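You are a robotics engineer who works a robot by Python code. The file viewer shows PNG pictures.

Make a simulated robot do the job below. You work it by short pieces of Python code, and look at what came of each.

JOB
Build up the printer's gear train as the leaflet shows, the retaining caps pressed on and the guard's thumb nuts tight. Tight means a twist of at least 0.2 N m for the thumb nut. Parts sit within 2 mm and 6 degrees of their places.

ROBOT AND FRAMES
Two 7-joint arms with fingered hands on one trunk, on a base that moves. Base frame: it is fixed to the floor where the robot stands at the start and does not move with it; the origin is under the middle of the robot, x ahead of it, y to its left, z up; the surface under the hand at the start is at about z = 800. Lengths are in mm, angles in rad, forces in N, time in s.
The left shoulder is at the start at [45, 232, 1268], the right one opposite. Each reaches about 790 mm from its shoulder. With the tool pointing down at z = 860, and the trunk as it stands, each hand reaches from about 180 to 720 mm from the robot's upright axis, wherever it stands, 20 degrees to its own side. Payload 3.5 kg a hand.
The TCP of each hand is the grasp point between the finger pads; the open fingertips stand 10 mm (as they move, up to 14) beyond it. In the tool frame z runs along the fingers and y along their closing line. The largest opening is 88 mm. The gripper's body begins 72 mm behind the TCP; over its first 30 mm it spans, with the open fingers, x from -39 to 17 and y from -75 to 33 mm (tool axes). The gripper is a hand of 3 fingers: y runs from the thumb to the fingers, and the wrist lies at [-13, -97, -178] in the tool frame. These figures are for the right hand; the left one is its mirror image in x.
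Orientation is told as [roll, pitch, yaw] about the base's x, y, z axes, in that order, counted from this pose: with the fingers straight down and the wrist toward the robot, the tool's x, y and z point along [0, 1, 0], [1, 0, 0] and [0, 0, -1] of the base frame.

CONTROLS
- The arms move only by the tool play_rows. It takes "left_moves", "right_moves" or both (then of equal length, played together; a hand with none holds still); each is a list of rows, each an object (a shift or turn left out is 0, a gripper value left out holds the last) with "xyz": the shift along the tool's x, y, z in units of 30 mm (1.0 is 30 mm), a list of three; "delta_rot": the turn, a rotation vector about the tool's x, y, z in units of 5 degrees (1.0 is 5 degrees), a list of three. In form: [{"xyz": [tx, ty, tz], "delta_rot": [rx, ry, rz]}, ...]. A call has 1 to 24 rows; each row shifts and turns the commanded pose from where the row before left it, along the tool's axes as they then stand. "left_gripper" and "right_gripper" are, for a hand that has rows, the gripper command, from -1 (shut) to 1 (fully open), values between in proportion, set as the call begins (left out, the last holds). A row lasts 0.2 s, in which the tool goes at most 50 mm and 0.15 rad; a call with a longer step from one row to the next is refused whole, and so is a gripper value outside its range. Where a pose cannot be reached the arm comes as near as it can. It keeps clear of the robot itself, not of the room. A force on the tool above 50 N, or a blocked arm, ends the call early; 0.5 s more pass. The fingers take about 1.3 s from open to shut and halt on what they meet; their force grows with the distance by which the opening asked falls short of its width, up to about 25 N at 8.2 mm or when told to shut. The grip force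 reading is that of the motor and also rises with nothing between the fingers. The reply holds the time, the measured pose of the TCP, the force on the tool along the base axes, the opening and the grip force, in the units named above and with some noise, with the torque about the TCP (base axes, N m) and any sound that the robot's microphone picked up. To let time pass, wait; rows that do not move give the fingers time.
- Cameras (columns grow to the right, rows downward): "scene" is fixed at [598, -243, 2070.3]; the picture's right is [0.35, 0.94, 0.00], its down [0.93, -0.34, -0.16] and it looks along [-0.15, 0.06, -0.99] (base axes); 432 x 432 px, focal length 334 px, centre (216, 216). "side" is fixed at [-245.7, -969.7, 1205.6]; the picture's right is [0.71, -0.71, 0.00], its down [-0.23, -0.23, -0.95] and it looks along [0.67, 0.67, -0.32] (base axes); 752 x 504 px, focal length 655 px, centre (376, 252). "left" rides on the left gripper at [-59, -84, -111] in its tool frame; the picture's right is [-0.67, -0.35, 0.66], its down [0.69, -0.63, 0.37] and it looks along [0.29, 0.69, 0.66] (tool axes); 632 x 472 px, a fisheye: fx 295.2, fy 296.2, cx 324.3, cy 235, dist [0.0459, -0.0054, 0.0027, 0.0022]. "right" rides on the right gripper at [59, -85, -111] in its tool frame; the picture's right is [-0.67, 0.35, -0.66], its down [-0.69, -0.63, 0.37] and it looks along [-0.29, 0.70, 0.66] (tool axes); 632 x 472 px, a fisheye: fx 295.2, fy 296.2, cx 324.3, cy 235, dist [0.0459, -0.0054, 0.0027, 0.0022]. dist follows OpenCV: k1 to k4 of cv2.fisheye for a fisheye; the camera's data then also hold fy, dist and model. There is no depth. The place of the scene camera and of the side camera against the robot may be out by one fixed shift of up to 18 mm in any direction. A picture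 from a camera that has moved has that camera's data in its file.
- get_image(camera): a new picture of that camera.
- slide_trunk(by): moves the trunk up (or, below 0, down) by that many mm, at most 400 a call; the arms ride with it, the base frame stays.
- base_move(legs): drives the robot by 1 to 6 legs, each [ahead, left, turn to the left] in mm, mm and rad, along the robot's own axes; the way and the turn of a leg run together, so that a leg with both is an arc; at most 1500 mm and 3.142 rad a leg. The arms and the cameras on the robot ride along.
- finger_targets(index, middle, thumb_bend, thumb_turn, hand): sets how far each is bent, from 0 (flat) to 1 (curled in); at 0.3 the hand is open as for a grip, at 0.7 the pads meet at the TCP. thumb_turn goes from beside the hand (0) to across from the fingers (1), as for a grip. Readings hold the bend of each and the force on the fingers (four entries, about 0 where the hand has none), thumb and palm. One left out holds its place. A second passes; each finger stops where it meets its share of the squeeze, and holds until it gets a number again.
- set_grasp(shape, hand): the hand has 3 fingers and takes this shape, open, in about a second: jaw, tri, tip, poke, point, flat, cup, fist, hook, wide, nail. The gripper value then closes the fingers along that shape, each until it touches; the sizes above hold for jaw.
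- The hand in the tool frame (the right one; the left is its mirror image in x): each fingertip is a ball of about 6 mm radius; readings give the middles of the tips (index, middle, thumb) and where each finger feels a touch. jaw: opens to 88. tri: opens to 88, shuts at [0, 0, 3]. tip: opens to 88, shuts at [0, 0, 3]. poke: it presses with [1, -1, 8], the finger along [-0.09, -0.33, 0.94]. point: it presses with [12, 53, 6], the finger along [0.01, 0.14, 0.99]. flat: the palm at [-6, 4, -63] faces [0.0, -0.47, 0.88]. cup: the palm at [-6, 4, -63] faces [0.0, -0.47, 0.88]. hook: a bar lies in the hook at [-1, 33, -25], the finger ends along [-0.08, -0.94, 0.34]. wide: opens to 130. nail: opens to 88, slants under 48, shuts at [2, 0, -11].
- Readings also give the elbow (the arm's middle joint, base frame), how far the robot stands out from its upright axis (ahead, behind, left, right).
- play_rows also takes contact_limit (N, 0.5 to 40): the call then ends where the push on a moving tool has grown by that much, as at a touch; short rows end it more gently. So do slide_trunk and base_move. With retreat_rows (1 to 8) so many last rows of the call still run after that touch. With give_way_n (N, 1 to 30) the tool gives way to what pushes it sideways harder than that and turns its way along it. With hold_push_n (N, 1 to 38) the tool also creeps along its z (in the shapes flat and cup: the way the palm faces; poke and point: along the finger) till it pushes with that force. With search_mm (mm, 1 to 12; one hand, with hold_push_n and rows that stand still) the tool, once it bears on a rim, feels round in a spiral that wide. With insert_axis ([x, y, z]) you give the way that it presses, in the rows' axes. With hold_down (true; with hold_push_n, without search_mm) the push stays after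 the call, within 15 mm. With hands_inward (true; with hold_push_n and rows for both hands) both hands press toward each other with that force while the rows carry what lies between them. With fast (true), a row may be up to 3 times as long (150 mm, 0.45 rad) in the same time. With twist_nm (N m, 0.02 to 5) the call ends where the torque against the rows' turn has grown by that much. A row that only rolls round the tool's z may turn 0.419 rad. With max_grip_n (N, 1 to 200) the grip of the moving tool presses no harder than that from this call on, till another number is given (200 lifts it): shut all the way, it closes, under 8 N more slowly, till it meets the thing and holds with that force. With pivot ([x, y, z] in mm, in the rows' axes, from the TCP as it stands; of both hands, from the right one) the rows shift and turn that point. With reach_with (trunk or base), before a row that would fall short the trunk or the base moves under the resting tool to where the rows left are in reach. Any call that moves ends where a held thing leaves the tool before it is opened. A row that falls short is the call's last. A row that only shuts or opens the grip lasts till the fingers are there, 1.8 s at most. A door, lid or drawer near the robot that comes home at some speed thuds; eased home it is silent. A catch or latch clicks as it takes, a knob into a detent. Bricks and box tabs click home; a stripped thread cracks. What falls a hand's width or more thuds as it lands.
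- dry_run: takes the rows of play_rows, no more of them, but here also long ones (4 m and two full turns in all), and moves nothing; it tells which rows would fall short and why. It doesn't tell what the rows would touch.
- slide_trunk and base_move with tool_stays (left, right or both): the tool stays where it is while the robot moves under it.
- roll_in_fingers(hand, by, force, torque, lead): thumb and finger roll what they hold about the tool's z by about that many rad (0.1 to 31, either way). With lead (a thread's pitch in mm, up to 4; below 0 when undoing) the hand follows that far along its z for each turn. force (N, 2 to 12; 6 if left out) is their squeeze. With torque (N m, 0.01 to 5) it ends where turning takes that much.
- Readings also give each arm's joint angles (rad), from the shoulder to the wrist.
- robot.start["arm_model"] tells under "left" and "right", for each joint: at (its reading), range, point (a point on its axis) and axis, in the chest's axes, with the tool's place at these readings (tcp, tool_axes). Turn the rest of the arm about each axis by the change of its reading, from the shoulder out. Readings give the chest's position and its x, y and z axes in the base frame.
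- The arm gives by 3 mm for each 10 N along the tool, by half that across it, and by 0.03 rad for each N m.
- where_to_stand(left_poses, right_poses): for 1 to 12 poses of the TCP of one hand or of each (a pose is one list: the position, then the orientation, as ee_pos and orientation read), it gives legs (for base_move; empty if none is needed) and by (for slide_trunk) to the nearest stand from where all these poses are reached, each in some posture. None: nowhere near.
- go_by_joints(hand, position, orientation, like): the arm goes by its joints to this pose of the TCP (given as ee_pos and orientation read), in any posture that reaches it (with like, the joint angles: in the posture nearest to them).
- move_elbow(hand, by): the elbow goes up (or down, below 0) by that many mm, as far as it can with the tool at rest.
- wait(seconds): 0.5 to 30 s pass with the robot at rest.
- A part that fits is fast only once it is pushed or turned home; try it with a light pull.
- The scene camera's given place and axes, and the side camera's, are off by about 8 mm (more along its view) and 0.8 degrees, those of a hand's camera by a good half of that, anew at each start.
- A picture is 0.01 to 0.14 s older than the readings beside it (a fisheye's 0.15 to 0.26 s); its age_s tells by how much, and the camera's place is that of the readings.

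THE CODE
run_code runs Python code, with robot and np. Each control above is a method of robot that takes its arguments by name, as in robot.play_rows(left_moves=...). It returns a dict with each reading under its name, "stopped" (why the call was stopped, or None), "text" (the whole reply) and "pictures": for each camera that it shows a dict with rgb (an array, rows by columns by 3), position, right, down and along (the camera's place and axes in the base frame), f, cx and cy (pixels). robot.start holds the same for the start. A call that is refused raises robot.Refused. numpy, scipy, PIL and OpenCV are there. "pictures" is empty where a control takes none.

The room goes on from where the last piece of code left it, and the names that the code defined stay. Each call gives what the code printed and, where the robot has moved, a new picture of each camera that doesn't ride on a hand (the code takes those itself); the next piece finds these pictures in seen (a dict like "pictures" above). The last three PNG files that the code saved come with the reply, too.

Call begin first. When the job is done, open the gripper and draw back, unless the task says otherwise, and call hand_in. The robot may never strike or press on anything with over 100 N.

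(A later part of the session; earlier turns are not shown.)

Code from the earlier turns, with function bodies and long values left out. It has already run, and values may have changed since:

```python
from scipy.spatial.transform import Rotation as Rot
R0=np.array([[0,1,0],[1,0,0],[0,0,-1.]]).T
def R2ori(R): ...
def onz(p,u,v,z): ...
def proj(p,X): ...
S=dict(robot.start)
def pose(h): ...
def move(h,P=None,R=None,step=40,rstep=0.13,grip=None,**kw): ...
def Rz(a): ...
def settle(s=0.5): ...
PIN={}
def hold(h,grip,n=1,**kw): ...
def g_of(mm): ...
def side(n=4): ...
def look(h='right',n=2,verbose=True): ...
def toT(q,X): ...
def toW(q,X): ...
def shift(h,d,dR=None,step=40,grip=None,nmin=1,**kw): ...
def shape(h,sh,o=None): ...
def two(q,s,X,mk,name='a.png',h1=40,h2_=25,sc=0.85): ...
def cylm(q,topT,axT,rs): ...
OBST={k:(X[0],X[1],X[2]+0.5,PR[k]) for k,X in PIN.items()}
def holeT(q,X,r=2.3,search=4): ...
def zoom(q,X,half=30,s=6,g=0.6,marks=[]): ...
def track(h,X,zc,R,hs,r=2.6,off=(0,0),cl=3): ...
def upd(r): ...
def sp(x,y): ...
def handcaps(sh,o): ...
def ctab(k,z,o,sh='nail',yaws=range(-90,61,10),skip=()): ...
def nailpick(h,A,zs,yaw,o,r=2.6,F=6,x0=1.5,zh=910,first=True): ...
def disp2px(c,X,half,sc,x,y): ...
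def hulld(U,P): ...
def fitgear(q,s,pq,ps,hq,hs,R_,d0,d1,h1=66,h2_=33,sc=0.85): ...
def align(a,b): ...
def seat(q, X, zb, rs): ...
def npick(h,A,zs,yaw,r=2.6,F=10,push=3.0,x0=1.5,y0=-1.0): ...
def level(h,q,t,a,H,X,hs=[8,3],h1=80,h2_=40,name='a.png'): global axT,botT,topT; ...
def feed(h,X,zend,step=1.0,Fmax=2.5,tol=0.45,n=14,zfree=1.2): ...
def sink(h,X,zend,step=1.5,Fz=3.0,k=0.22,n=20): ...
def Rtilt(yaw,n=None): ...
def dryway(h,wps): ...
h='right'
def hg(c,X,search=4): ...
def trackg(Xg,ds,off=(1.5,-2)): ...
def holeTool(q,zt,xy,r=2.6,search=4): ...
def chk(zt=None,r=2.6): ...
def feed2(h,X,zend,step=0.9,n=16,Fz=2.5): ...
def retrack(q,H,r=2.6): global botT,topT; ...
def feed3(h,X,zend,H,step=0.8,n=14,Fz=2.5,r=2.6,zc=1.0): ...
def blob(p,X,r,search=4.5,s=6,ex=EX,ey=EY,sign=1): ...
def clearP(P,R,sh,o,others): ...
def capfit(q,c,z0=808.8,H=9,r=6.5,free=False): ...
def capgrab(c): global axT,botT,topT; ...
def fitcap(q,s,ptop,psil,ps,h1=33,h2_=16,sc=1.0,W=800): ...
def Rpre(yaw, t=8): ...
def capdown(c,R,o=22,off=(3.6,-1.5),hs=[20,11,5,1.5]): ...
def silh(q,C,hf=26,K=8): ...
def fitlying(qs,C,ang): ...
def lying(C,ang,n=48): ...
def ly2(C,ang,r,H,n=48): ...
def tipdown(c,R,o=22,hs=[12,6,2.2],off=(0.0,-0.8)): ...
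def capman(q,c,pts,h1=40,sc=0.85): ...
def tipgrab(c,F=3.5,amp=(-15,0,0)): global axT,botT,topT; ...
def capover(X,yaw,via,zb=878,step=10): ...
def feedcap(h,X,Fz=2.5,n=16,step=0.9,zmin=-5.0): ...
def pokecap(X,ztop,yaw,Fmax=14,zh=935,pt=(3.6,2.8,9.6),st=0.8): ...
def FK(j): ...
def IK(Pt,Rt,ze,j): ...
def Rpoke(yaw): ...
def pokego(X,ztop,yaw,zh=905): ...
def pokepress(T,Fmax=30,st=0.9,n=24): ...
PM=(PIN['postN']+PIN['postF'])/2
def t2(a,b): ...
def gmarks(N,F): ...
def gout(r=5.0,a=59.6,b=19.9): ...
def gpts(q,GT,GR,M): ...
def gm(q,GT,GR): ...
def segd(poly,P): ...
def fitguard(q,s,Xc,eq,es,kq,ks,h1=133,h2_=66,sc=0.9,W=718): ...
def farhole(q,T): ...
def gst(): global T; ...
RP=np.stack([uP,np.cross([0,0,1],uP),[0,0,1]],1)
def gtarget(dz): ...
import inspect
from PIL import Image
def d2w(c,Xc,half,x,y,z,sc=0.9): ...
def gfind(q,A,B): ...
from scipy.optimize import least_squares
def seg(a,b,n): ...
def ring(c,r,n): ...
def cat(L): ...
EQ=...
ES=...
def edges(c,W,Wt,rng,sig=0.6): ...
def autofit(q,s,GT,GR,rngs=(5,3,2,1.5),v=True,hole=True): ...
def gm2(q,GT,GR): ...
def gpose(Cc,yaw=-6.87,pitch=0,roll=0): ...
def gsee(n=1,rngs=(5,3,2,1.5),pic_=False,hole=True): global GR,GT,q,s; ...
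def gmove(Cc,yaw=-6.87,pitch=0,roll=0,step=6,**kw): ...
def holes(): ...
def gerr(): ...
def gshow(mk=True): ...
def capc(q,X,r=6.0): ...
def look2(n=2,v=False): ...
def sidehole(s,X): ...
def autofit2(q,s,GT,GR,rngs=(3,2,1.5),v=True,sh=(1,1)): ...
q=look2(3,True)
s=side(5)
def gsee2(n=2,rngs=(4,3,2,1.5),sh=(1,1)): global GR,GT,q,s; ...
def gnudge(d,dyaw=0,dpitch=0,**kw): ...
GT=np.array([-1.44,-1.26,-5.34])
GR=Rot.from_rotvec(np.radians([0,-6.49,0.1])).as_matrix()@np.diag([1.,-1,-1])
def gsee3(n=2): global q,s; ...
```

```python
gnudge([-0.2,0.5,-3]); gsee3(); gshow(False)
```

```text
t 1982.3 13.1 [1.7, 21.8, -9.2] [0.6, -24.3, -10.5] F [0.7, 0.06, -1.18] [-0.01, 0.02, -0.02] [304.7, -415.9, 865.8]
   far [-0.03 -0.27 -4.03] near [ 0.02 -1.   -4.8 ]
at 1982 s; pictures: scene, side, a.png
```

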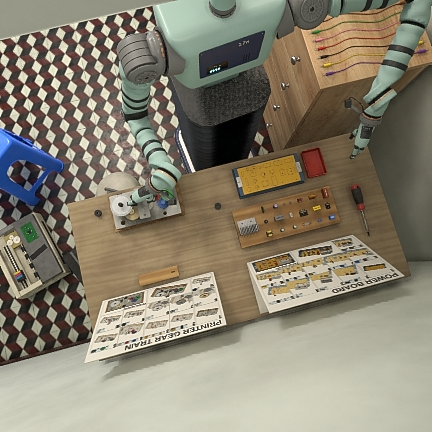

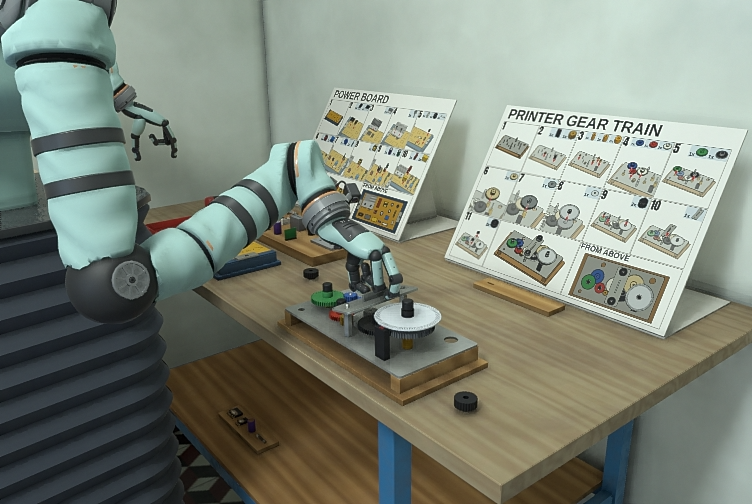

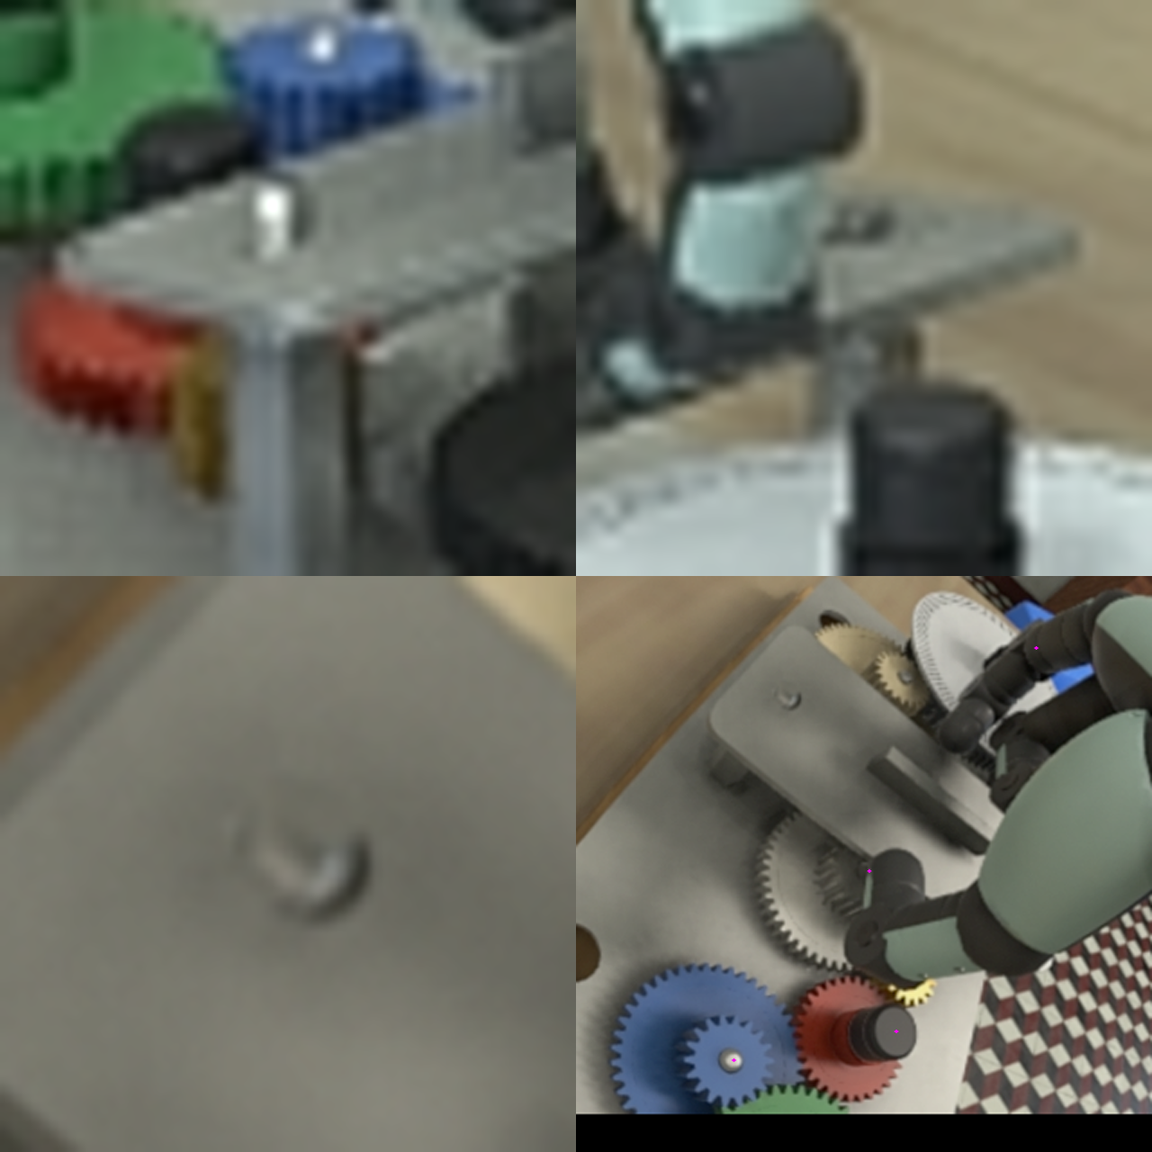

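```python
gnudge([0,0.1,-3]); gsee3(1)
f=S['right_mean force']
if abs(f[2])<2.0:
    hold(h,g_of(43),4); settle(1.0); print(S['right_opening'],S['right_fingertips'],S['right_finger forces'],S['right_touch'],S['right_mean force'])
gsee3(); gshow(False)
```

```text
t 1983.5 13.3 [1.7, 21.8, -9.2] [0.6, -24.3, -10.5] F [1.8, -0.04, -0.46] [-0.01, 0.0, -0.04] [306.0, -417.2, 864.0]
   far [ 0.08 -0.19 -6.28] near [ 0.13 -0.88 -6.9 ]
42.4 [[0.5, 26.9, -9.6], [-7.0, -3.1, -40.0], [0.0, -28.3, -11.8]] [0.0, 0.0, 0.0, 0.0, 0.0, 0.1] None [0.13, -0.15, -0.09]
   t 1986.7 0.0 [0.5, 26.9, -9.6] [0.0, -28.3, -11.8] F [-0.01, 0.04, 0.16] [0.03, 0.0, 0.01] [306.3, -417.3, 863.7]
   far [ 0.45 -0.26 -6.29] near [ 0.5  -0.99 -6.84]
at 1987 s; pictures: scene, side, a.png
```

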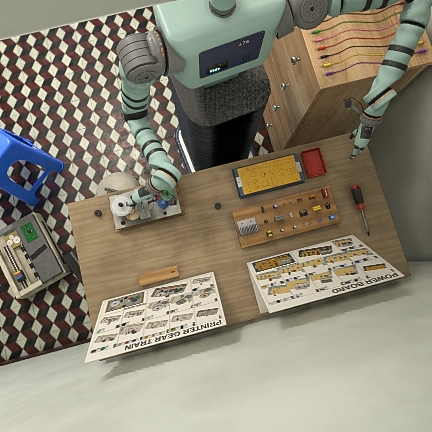

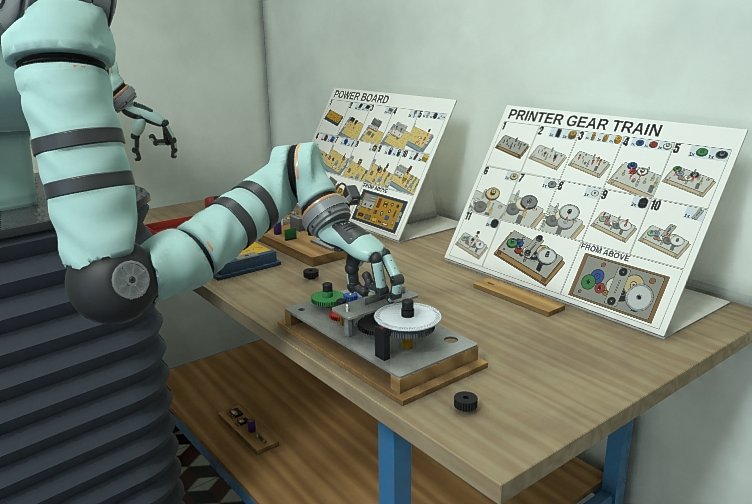

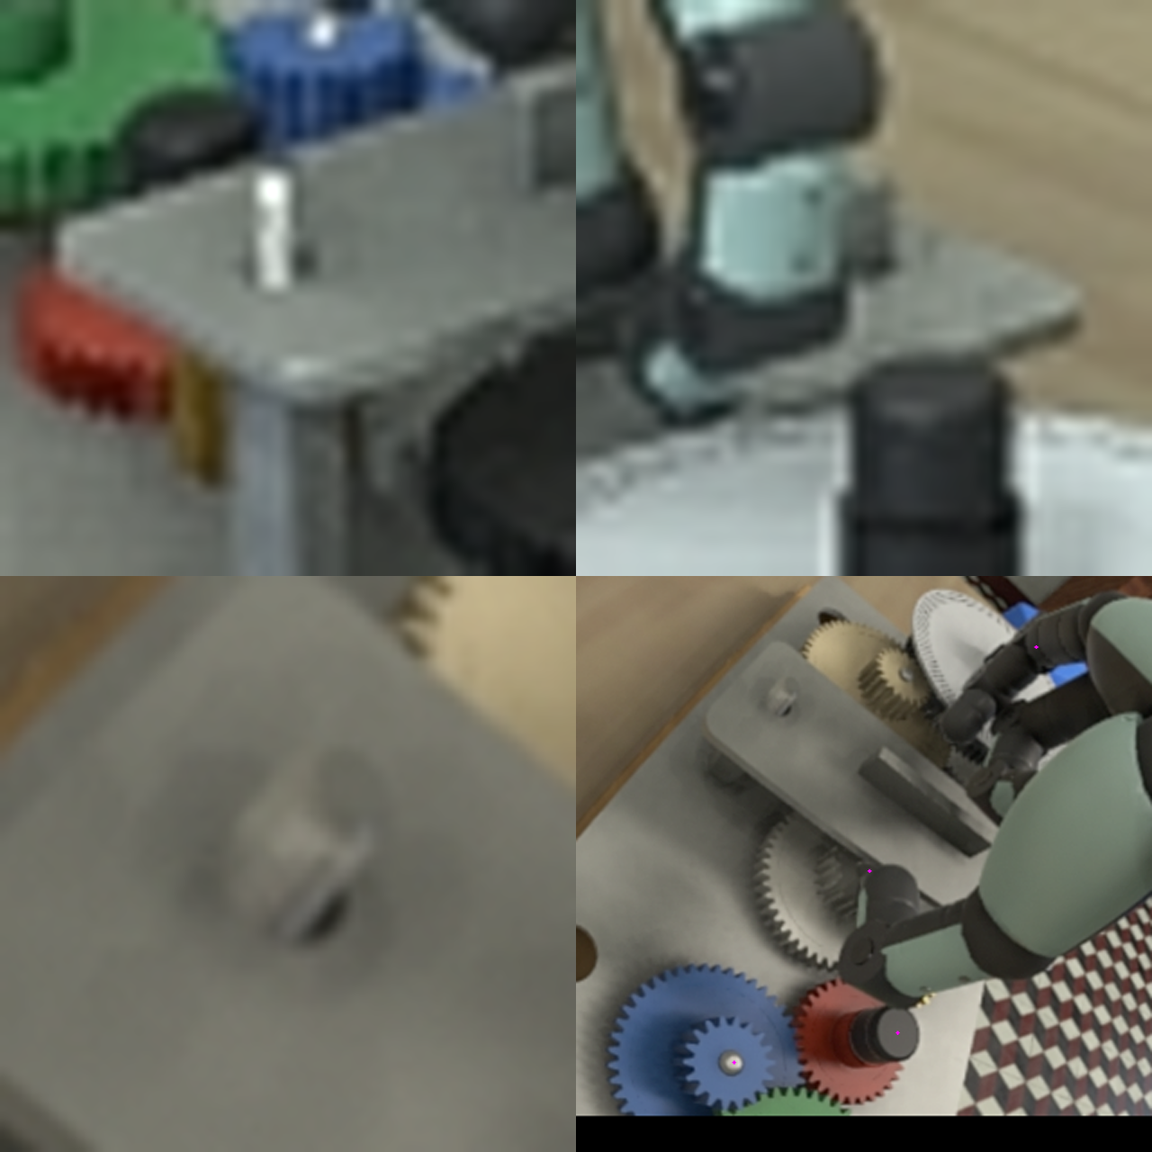

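```python
shift(h,[0,1,4],step=2); settle(); print(S['right_mean force'],S['right_touch'])
shift(h,[0,6,36],step=10)
q=look2(3,True); s=side(5)
# guard pose in the world, seated guess
Rw=Rz(-6.87); GR=q['Rv'].T@Rw; GT=toT(q,np.r_[PM[:2],863.5])
two(q,s,np.r_[PM[:2],863.5],gm2(q,GT,GR),'a.png',133,57,0.9)
```

```text
[0.08, 0.11, 0.01] None
  loc 6 8 [-0.4   1.24 -0.39  1.56  1.18 -0.1 ] cap r 5.64 0.12 res [ 0.1  0.1  0.2  0.4  0.  -0.1  0.1  0.   0.   0.1 -0.7  0.1 -0.7  0.1  0.9  0.1]
at 1990 s; pictures: scene, side, a.png
```

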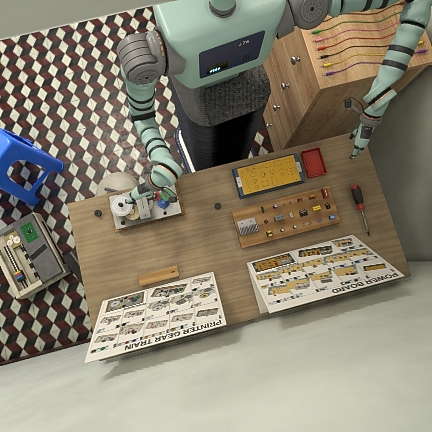

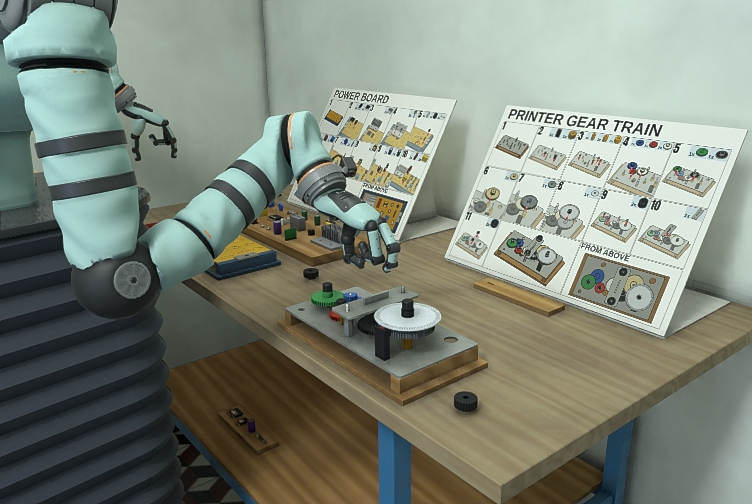

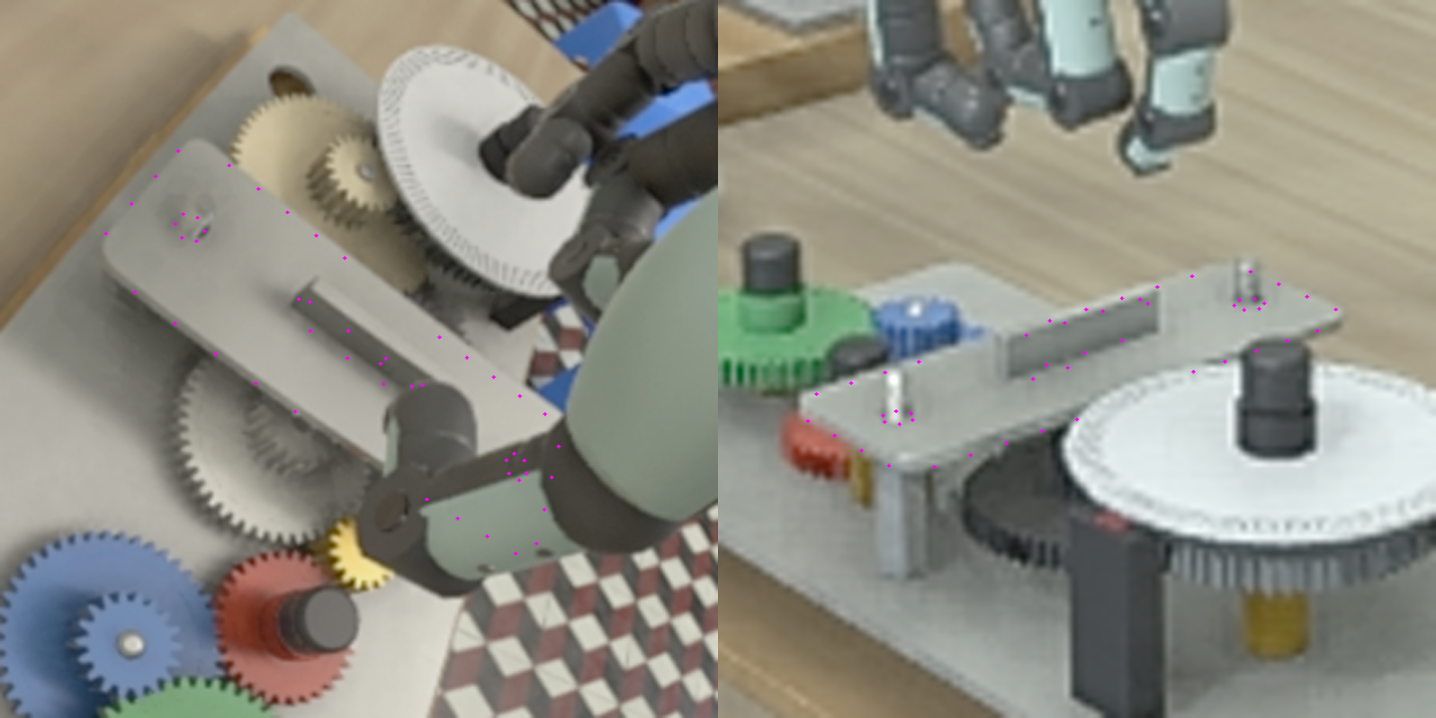

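```python
GTa,GRa=autofit(q,s,GT,GR,(3,2,1.5),hole=False) if False else (None,None)
# free fit in the world
def worldfit(q,s,Cc,Rw):
    x=np.zeros(6)
    def W(x,M): return Cc+x[:3]+np.atleast_2d(M)@(Rot.from_rotvec(np.radians(x[3:])).as_matrix()@Rw).T
    for rng in (3,2,1.5):
        D=[(c,E,*edges(c,W(x,E[0]),E[1]@Rw.T,rng if c is q else 1.3)) for c,E in((q,EQ),(s,ES))]
        x=least_squares(lambda x:np.concatenate([((proj(c,W(x,E[0]))-p)*n).sum(1)*w/0.5 for c,E,p,n,w in D]+[x/5]),x,loss='cauchy').x
    return x
print('guard offset mm/deg',worldfit(q,s,np.r_[PM[:2],863.5],Rz(-6.87)))
move(h,[320,-430,970],Rz(-70)@R0,step=25); print(S['right_elbow'],S['right_joint angles'])
```

```text
guard offset mm/deg [-0.31  1.31  1.67 -2.51 -0.7  -0.12]
[64.1, -318.3, 955.4] [0.08, 0.23, 0.333, 2.342, 0.836, -2.712, 1.887]
at 1991 s; pictures: scene, side
```

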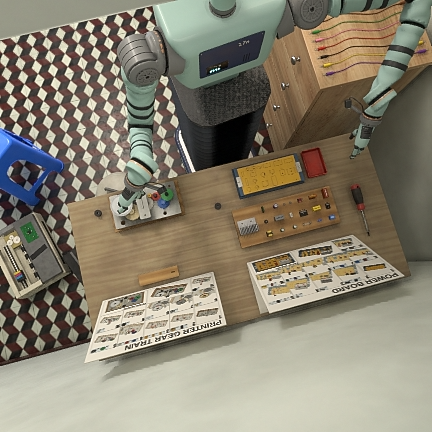

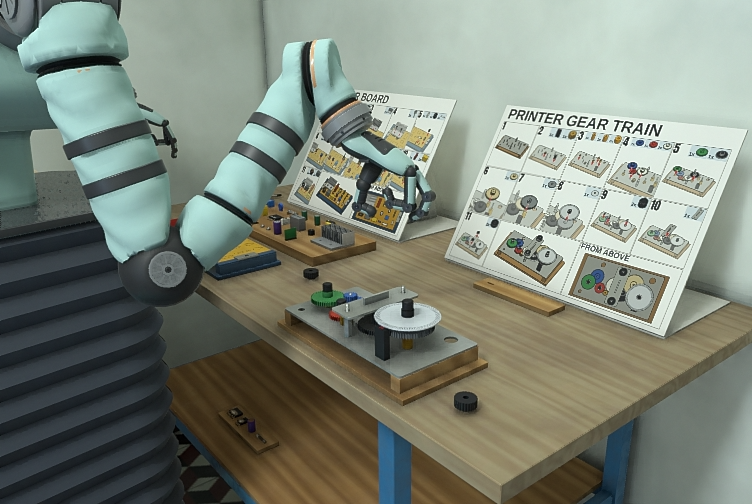

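```python
move(h,[370,-470,1000],Rz(-45)@R0,step=30); print(S['right_elbow'],S['right_joint angles'])
r=upd(robot.go_by_joints(hand=h,position=[380,-480,1000],orientation=list(map(float,R2ori(Rz(-30)@R0))),like=[-0.29,1.34,0.25,2.03,1.35,-1.2,0.9])); print(r['stopped'],S['right_ee_pos'],S['right_elbow'],S['right_joint angles'])
shape(h,'tip',44)
s=side(6)
for k,(x,y,zt,rr) in {'guardN':(*PIN['postN'][:2],864.5,22),'guardF':(*PIN['postF'][:2],864.5,22),'guardM':(*PM[:2],864.5,21)}.items(): OBST[k]=(x,y,zt,rr)
for i,a in enumerate((-18,-12,-6,0,6,12,18)): OBST['rib%d'%i]=(*(PM+RP[:,0]*a)[:2],872.5,3)
for k in ('postN','postF'): ctab(k,872.5,36,'tip',range(-90,61,15),skip=('guardN','guardF','guardM'))
Image.fromarray(zoom(s,np.r_[PM[:2],855],70,10,0.8)).save('a.png')
```

```text
[67.9, -411.3, 999.9] [0.094, 0.571, 0.394, 2.185, 1.086, -2.335, 1.491]
None [380.0, -479.6, 999.6] [13.9, -524.0, 1132.0] [-0.152, 1.178, 0.209, 2.107, 1.22, -1.62, 1.393]
postN -90:9(discG) -75:7(discG) -60:8(discG) -45:7(rib0) -30:1(rib0) -15:-5(rib0) 0:-5(rib0) 15:2(rib0) 30:8(rib0) 45:14(postNh) 60:14(postNh)
postF -90:9(beigeG) -75:12(beigeG) -60:14(postFh) -45:8(rib6) -30:1(rib6) -15:-5(rib6) 0:-5(rib6) 15:1(rib6) 30:8(rib6) 45:8(beigeG) 60:8(beigeG)
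at 1999 s; pictures: scene, side, a.png
```

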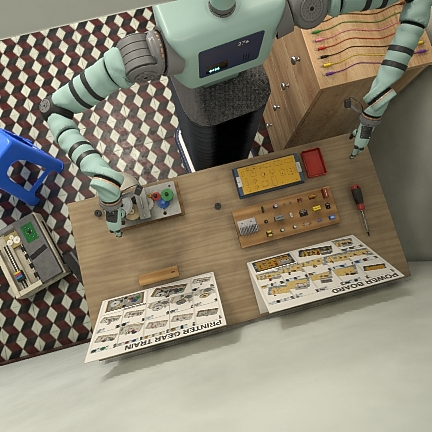

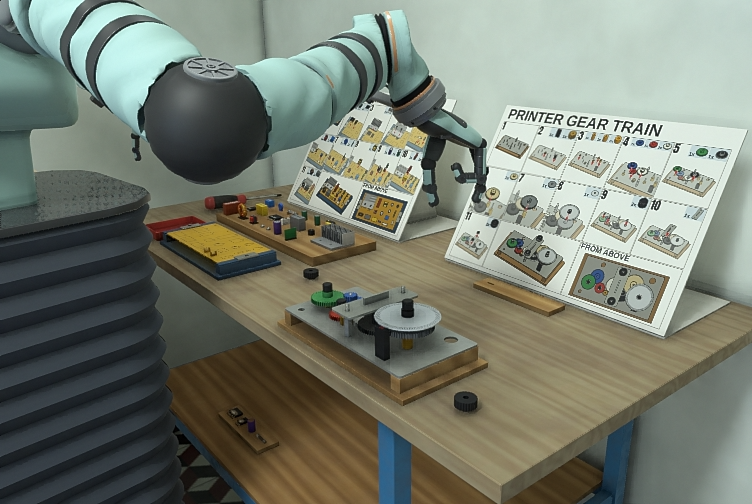

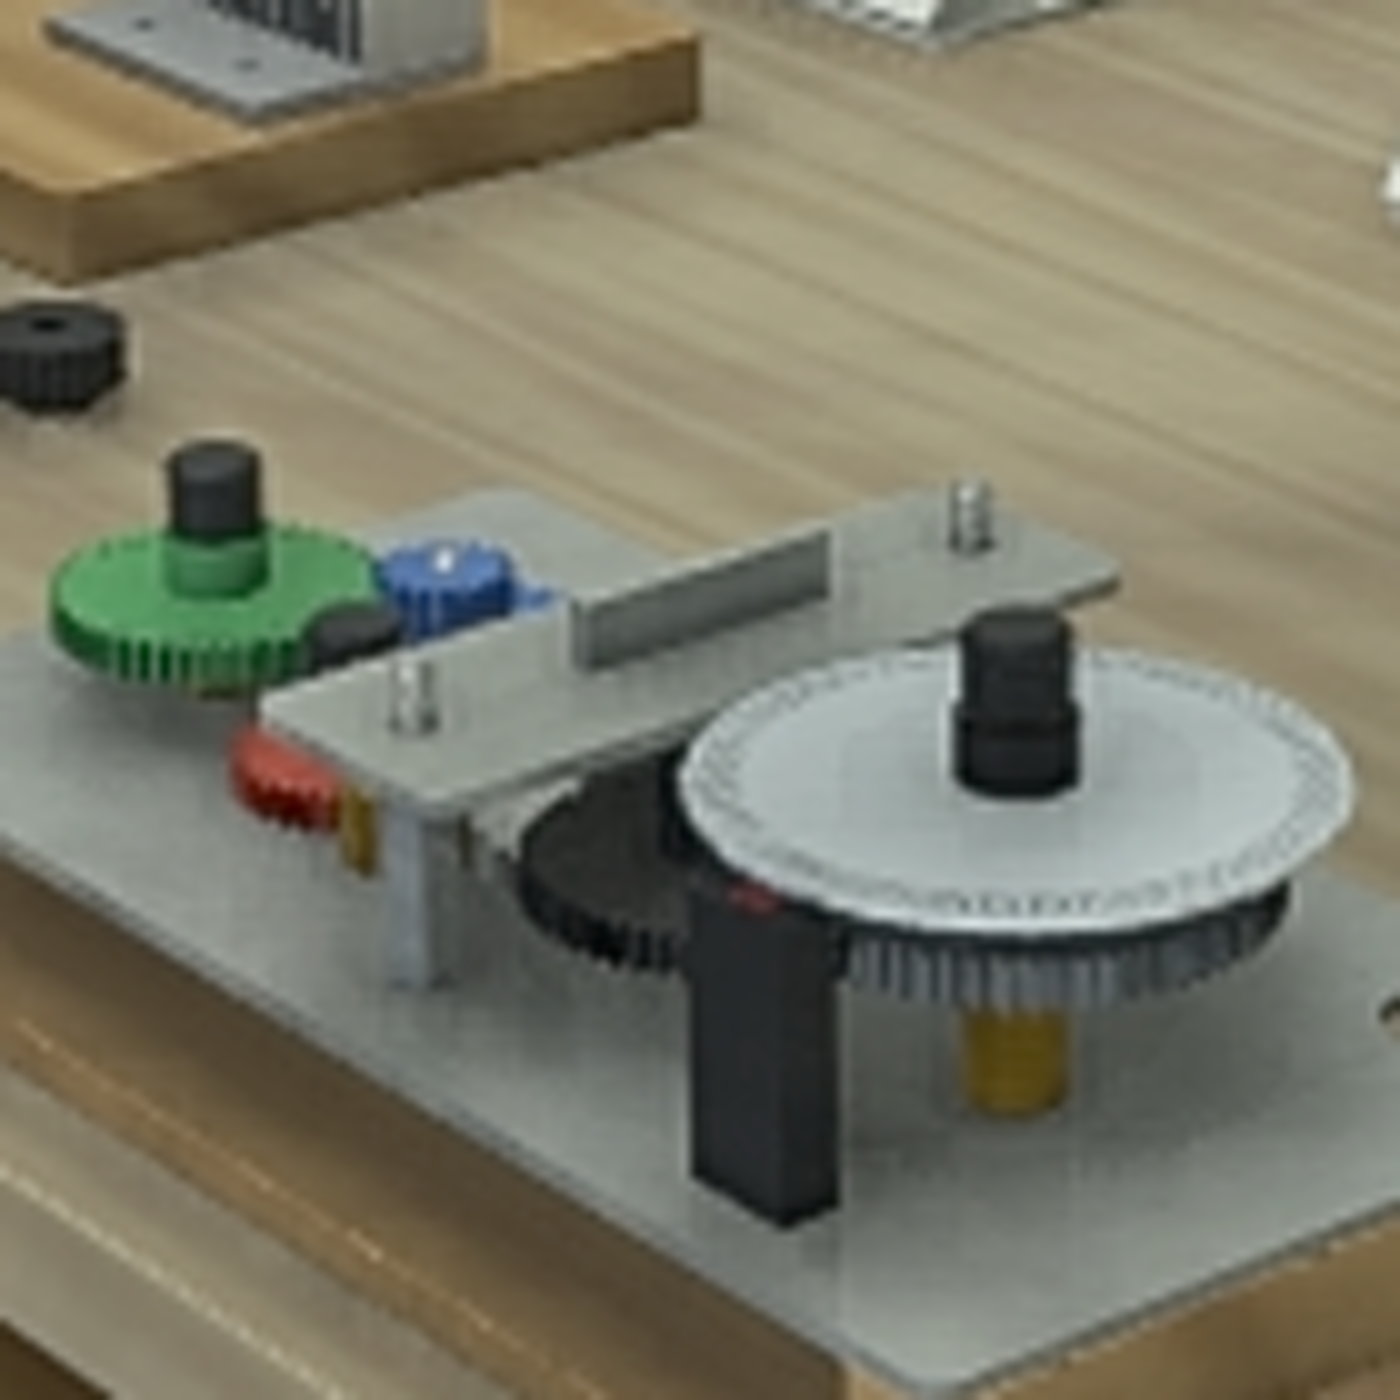

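```python
N1=np.array([263.8,-591.9,810.8]); R=Rz(-25)@R0
print(dryway(h,[(np.array([270,-595,960]),R),(np.array([264,-592,810]),R)]))
move(h,[270,-595,960],R,step=35); print(S['right_elbow'],S['right_joint angles'])
move(h,[264,-594,845],R,step=25); print(S['right_elbow'],S['right_joint angles'])
q=look(h,3,True); s=side(4)
CLIP=True; N1=holeT(q,N1,3.0,5)
two(q,s,N1,seat(q,N1,800.4,[(13,0),(13,10.4),(3,10.4)]),'a.png',40,20)
```

```text
every row is in reach
right fingertips at the last pose, as now bent (base frame): [[288.0, -604.0, 807.0], [258.0, -597.0, 850.0], [239.0, -580.0, 808.0]]
[-102.0, -492.3, 1127.8] [-0.614, 0.99, 0.618, 1.937, 1.307, -1.208, 0.654]
[-93.2, -455.4, 1064.9] [-0.497, 0.794, 0.424, 1.747, 1.086, -0.984, 0.438]
loc n 7 [] pins [] [] d [-0.12  0.16 -0.23  0.27  0.41  0.13]
  tcp vis [ 264.08 -593.09  845.78] [  0.41  -0.12 -25.02] read [ 263.7 -592.9  845.3]
  hole (array([ 265.19, -593.06,  810.8 ]), 19.7)
at 2003 s; pictures: scene, side, a.png
```

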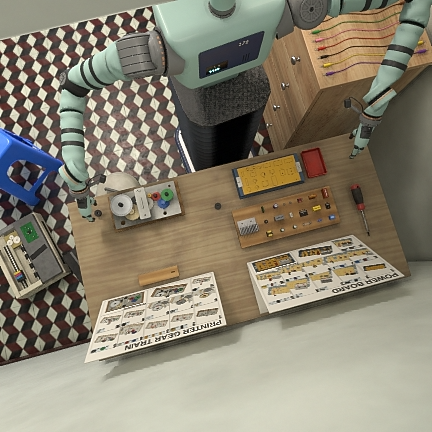

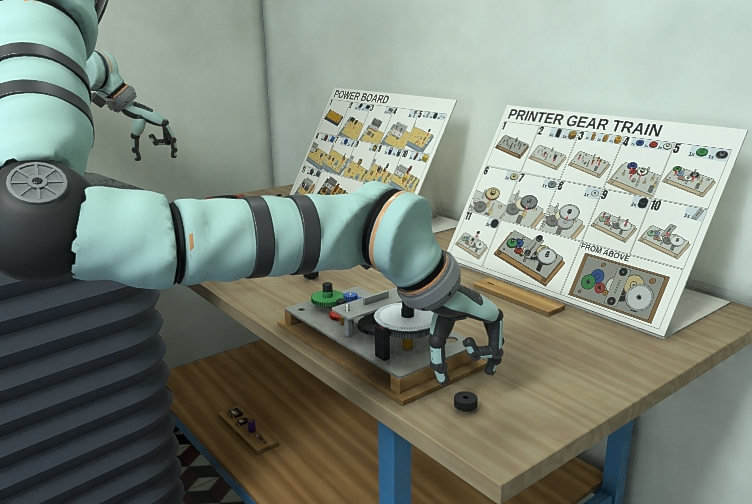

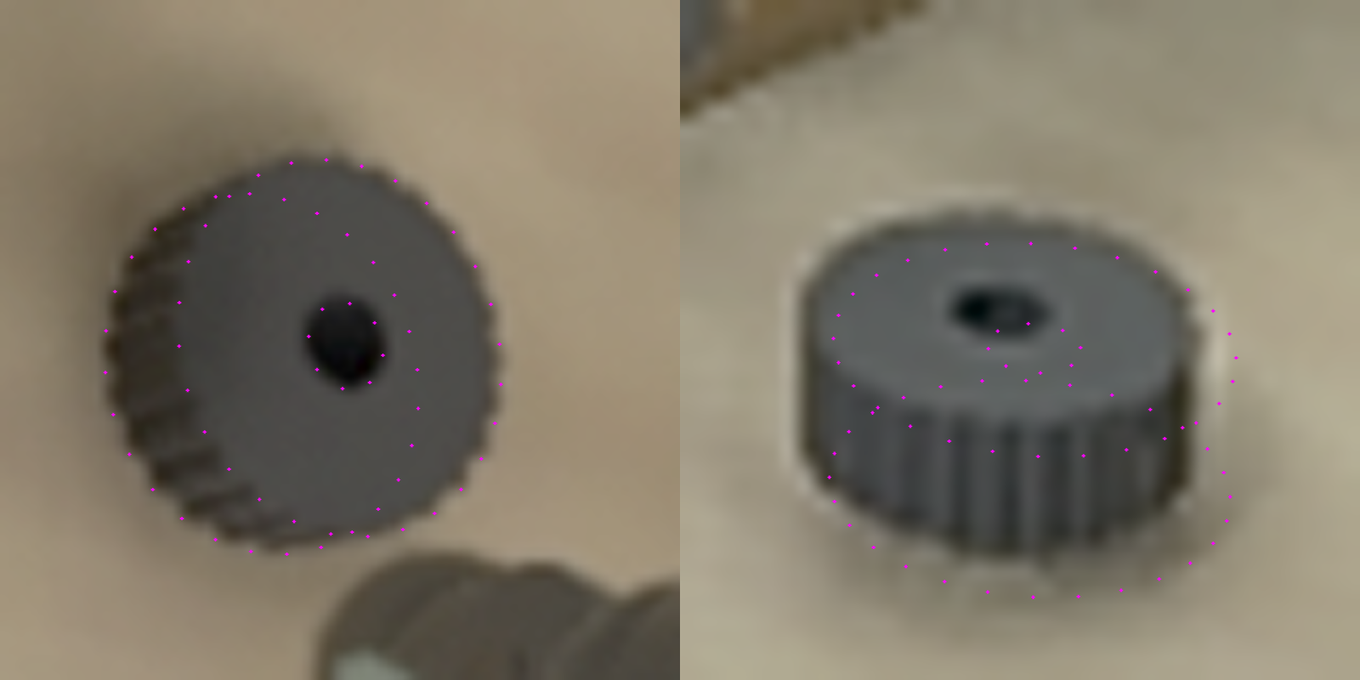

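```python
q1=q; u1=blob(q1,N1,3.0,5)[0]
move(h,[300,-600,860],Rz(25)@R0,step=25); q2=look(h,3,True); b=blob(q2,N1,3.0,6); print(b); u2=b[0]
def tri2(L):
    so=least_squares(lambda X:np.concatenate([proj(c,X)-u for c,u in L]),np.array(onz(L[0][0],*L[0][1],812.))); return so.x,so.fun
print(tri2([(q1,u1),(q2,u2)]))
us=disp2px(s,N1,20,0.85,998-680,310); print(tri2([(q1,u1),(q2,u2),(s,us)]))
Image.fromarray(zoom(q2,N1,40,10,0.6,marks=seat(q2,N1,800.4,[(13,0),(13,10.4),(3,10.4)]))).save('a.png')
```

```text
loc n 56 [] pins [] [] d [ 0.11  0.   -0.57 -0.66  0.59  0.15]
  tcp vis [ 300.62 -601.66  861.15] [-0.24 -0.1  24.9 ] read [ 300.5 -602.3  860.8]
(array([211.83, 328.83]), np.float32(24.143236), array([ 265.25, -591.11,  810.8 ]))
(array([ 263.94, -590.84,  814.42]), array([-0.05,  0.14,  0.13, -0.05]))
(array([ 264.12, -591.04,  813.75]), array([-0.37,  0.11,  0.15,  0.25,  0.14, -0.42]))
at 2005 s; pictures: scene, side, a.png
```

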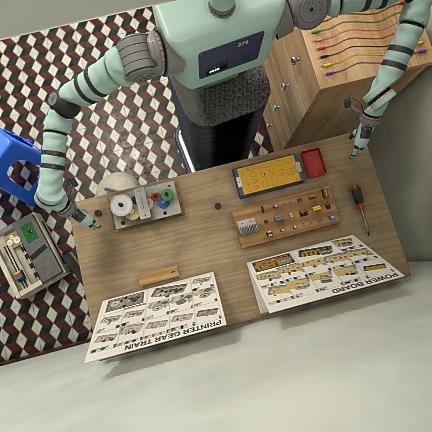

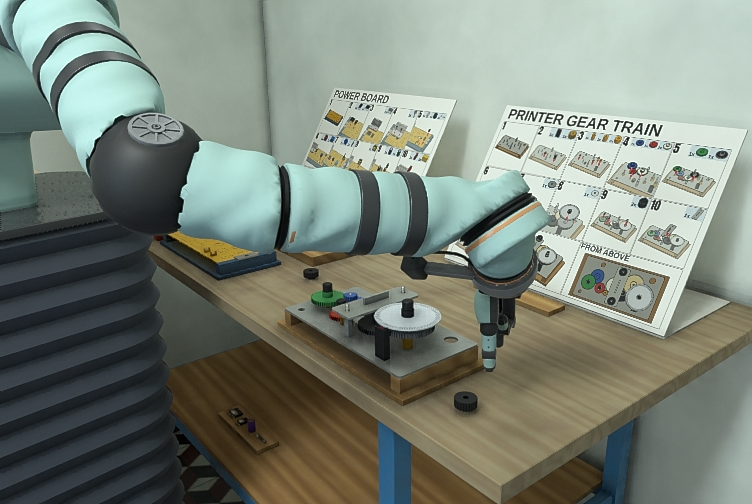

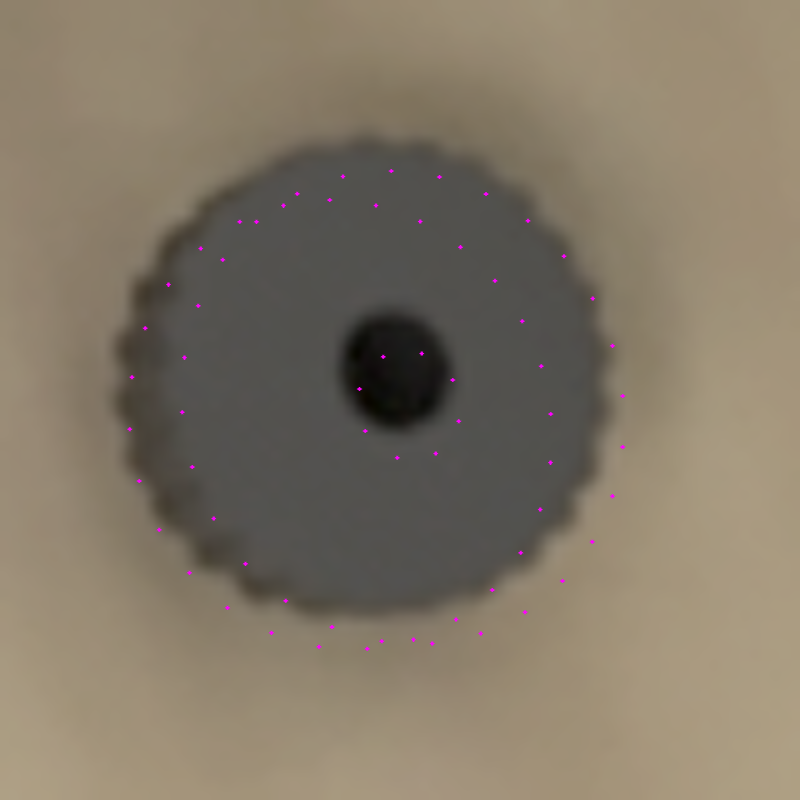

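```python
N1=np.array([264.05,-591.0,813.9]); NH=13.5; NR=12.7; R=Rz(-25)@R0
move(h,[264,-592,850],R,step=25); hold(h,g_of(36),3); settle(); print(S['right_fingertips'])
move(h,[264,-591,832],R,step=10)
tp=np.array(S['right_fingertips']); m_=(tp[0]+tp[2])/2
q,Y=track(h,N1,808.8,R,[10,4,0],r=3.0,off=(0,m_[1]))
s=side(4); two(q,s,N1,seat(q,Y,803.5,[(NR,0),(NR,10.4),(3,10.4)]),'a.png',50,25); print(S['right_fingertips'],S['right_mean force'])
```

```text
[[0.1, 23.9, 2.9], [-7.0, -3.1, -40.0], [-0.3, -25.5, 3.0]]
  hole (array([ 263.72, -590.84,  813.9 ]), 18.3)
Traceback (most recent call last):
  File "code253", line 5, in <module>
    q,Y=track(h,N1,808.8,R,[10,4,0],r=3.0,off=(0,m_[1]))
        ~~~~~^^^^^^^^^^^^^^^^^^^^^^^^^^^^^^^^^^^^^^^^^^^
  File "code66", line 6, in track
    Y=holeT(q,X,r,3); X=np.array([Y[0],Y[1],X[2]]); zt=mid(h)[2]; ptT=np.array([off[0],off[1],zt])
                                                       ~~~^^^
TypeError: 'numpy.ndarray' object is not callable
at 2010 s; pictures: scene, side
```

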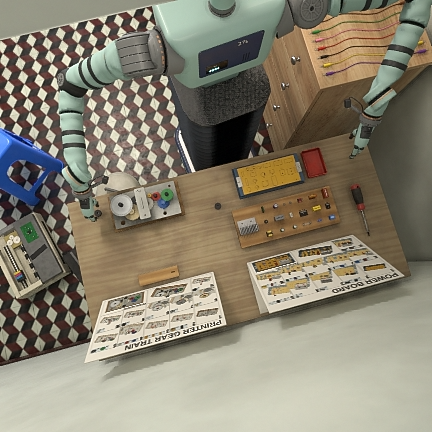

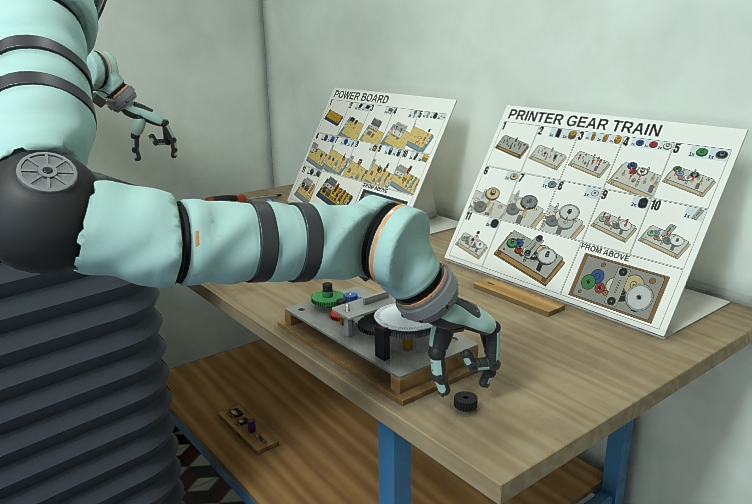

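```python
def mid(h): t=np.array(S[h+'_fingertips'],float); return (t[0]+t[2])/2
import types
new={'seg','ring','cat','edges','holes','off','capc','d2w','tri2','EQ','ES','GL','GW','NH','NR','N1','tp','gd','gn','ga','Gc','src','us','u1','u2','q1','q2'}
def names(c):
    o=set(c.co_names)
    for k in c.co_consts:
        if isinstance(k,types.CodeType): o|=names(k)
    return o
for k_,v_ in list(globals().items()):
    if inspect.isfunction(v_) and v_.__code__.co_filename.startswith('code') and int(v_.__code__.co_filename[4:])<213:
        c_=names(v_.__code__)&new
        if c_: print(k_,c_)
q,Y=track(h,N1,808.8,R,[10,4,0],r=3.0,off=(0,m_[1]))
s=side(4); two(q,s,N1,seat(q,Y,803.5,[(NR,0),(NR,10.4),(3,10.4)]),'a.png',50,25); print(S['right_fingertips'],S['right_mean force'])
```

```text
hole (array([ 263.69, -590.82,  813.9 ]), 18.2)
  at [-0.01 -1.55 10.69] [0.05, 0.15, -0.21]
  hole (array([ 264.36, -591.05,  813.9 ]), 17.8)
  at [-0.76  0.23  4.45] [-0.13, 0.71, -0.06]
  hole (array([ 263.55, -591.25,  813.9 ]), 15.5)
  at [ 2.09  0.01 -0.5 ] [0.0, -0.02, -0.51]
  hole (array([ 264.61, -591.4 ,  813.9 ]), 16.6)
in tool [-0.59 -1.66 -2.66] tips z [808.38 851.24 808.21]
[[0.1, 23.9, 2.9], [-7.0, -3.1, -40.0], [-0.3, -25.5, 3.0]] [0.0, -0.02, -0.51]
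at 2014 s; pictures: scene, side, a.png
```

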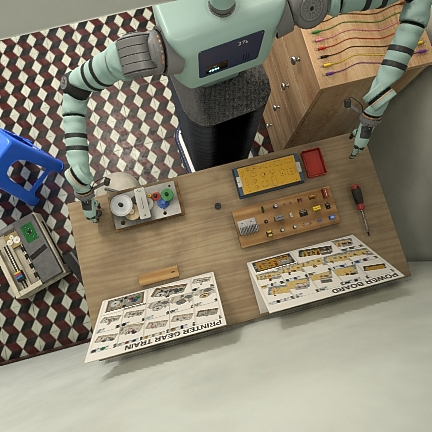

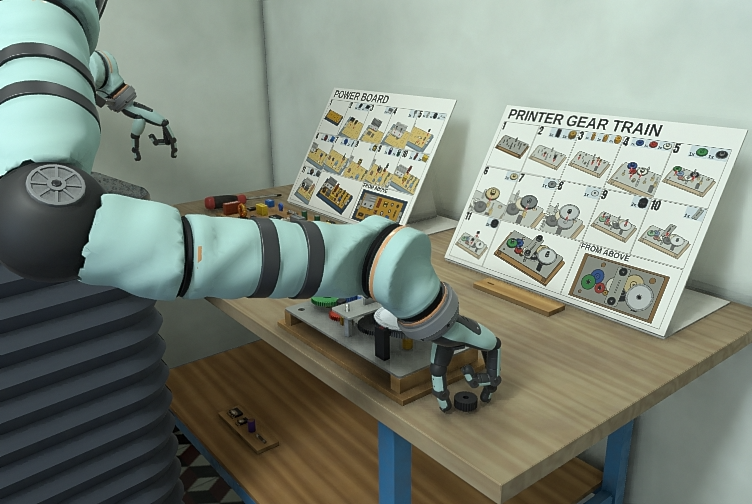

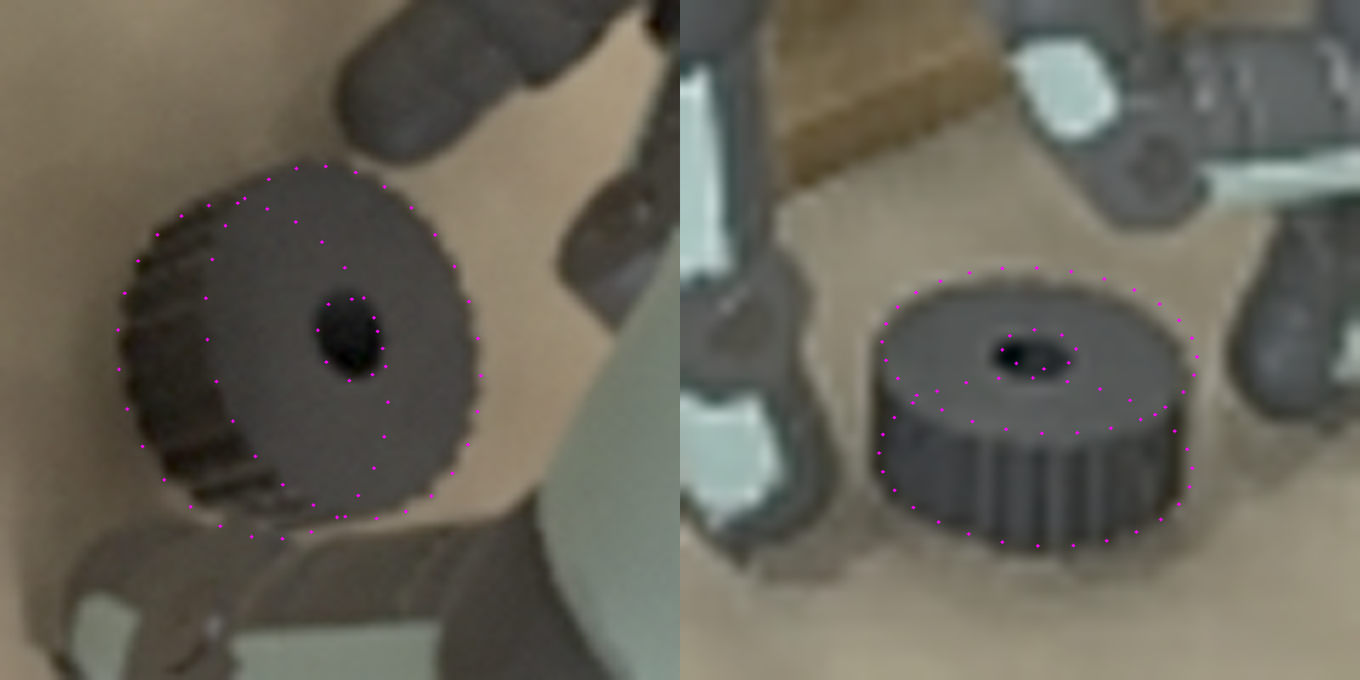

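```python
hold(h,-1,1,max_grip_n=5); settle(1.5); print(S[h+'_opening'],S[h+'_fingertips'],S[h+'_finger forces'],S[h+'_touch'],S[h+'_mean force'])
q=look(h,2,False); topT=holeTool(q,-2.6,[-0.4,-1.0],3.0,4); axT=q['Rv'].T@np.array([0,0,-1.]); botT=topT+NH*axT; print(topT)
CY=[(NR,0),(NR,10.4),(3,0)]
shift(h,[0,0,8],step=4); q=look(h,2,False); print(retrack(q,NH,3.0),S[h+'_finger forces'],S[h+'_touch'],S[h+'_mean force'])
shift(h,[0,-6,14],step=7); q=look(h,2,False); print(retrack(q,NH,3.0),S[h+'_finger forces'],S[h+'_touch'],S[h+'_mean force'])
s=side(4); two(q,s,toW(q,topT+5*axT),cylm(q,topT,axT,CY),'a.png',50,25)
```

```text
21.1 [[0.1, 17.0, 3.2], [-7.3, -2.8, -48.6], [0.0, -17.2, 3.0]] [4.5, 0.0, 0.0, 0.0, 4.6, 0.0] [[-0.4, 12.1, 3.1], None, [-0.5, -12.1, 2.8]] [-0.04, 0.04, -0.02]
[-1.08  0.53 -2.6 ]
[-0.88  0.53 -2.6 ] [4.6, 0.1, 0.0, 0.1, 4.5, 0.0] [[0.1, 13.4, 2.5], None, [1.2, -12.0, 3.1]] [0.25, -0.17, -0.42]
[-0.91  0.42 -2.6 ] [4.6, 0.0, 0.0, 0.0, 4.5, 0.0] [[-0.1, 13.3, 3.1], None, [0.6, -11.7, 2.6]] [-0.09, 0.48, -0.03]
at 2020 s; pictures: scene, side, a.png
```

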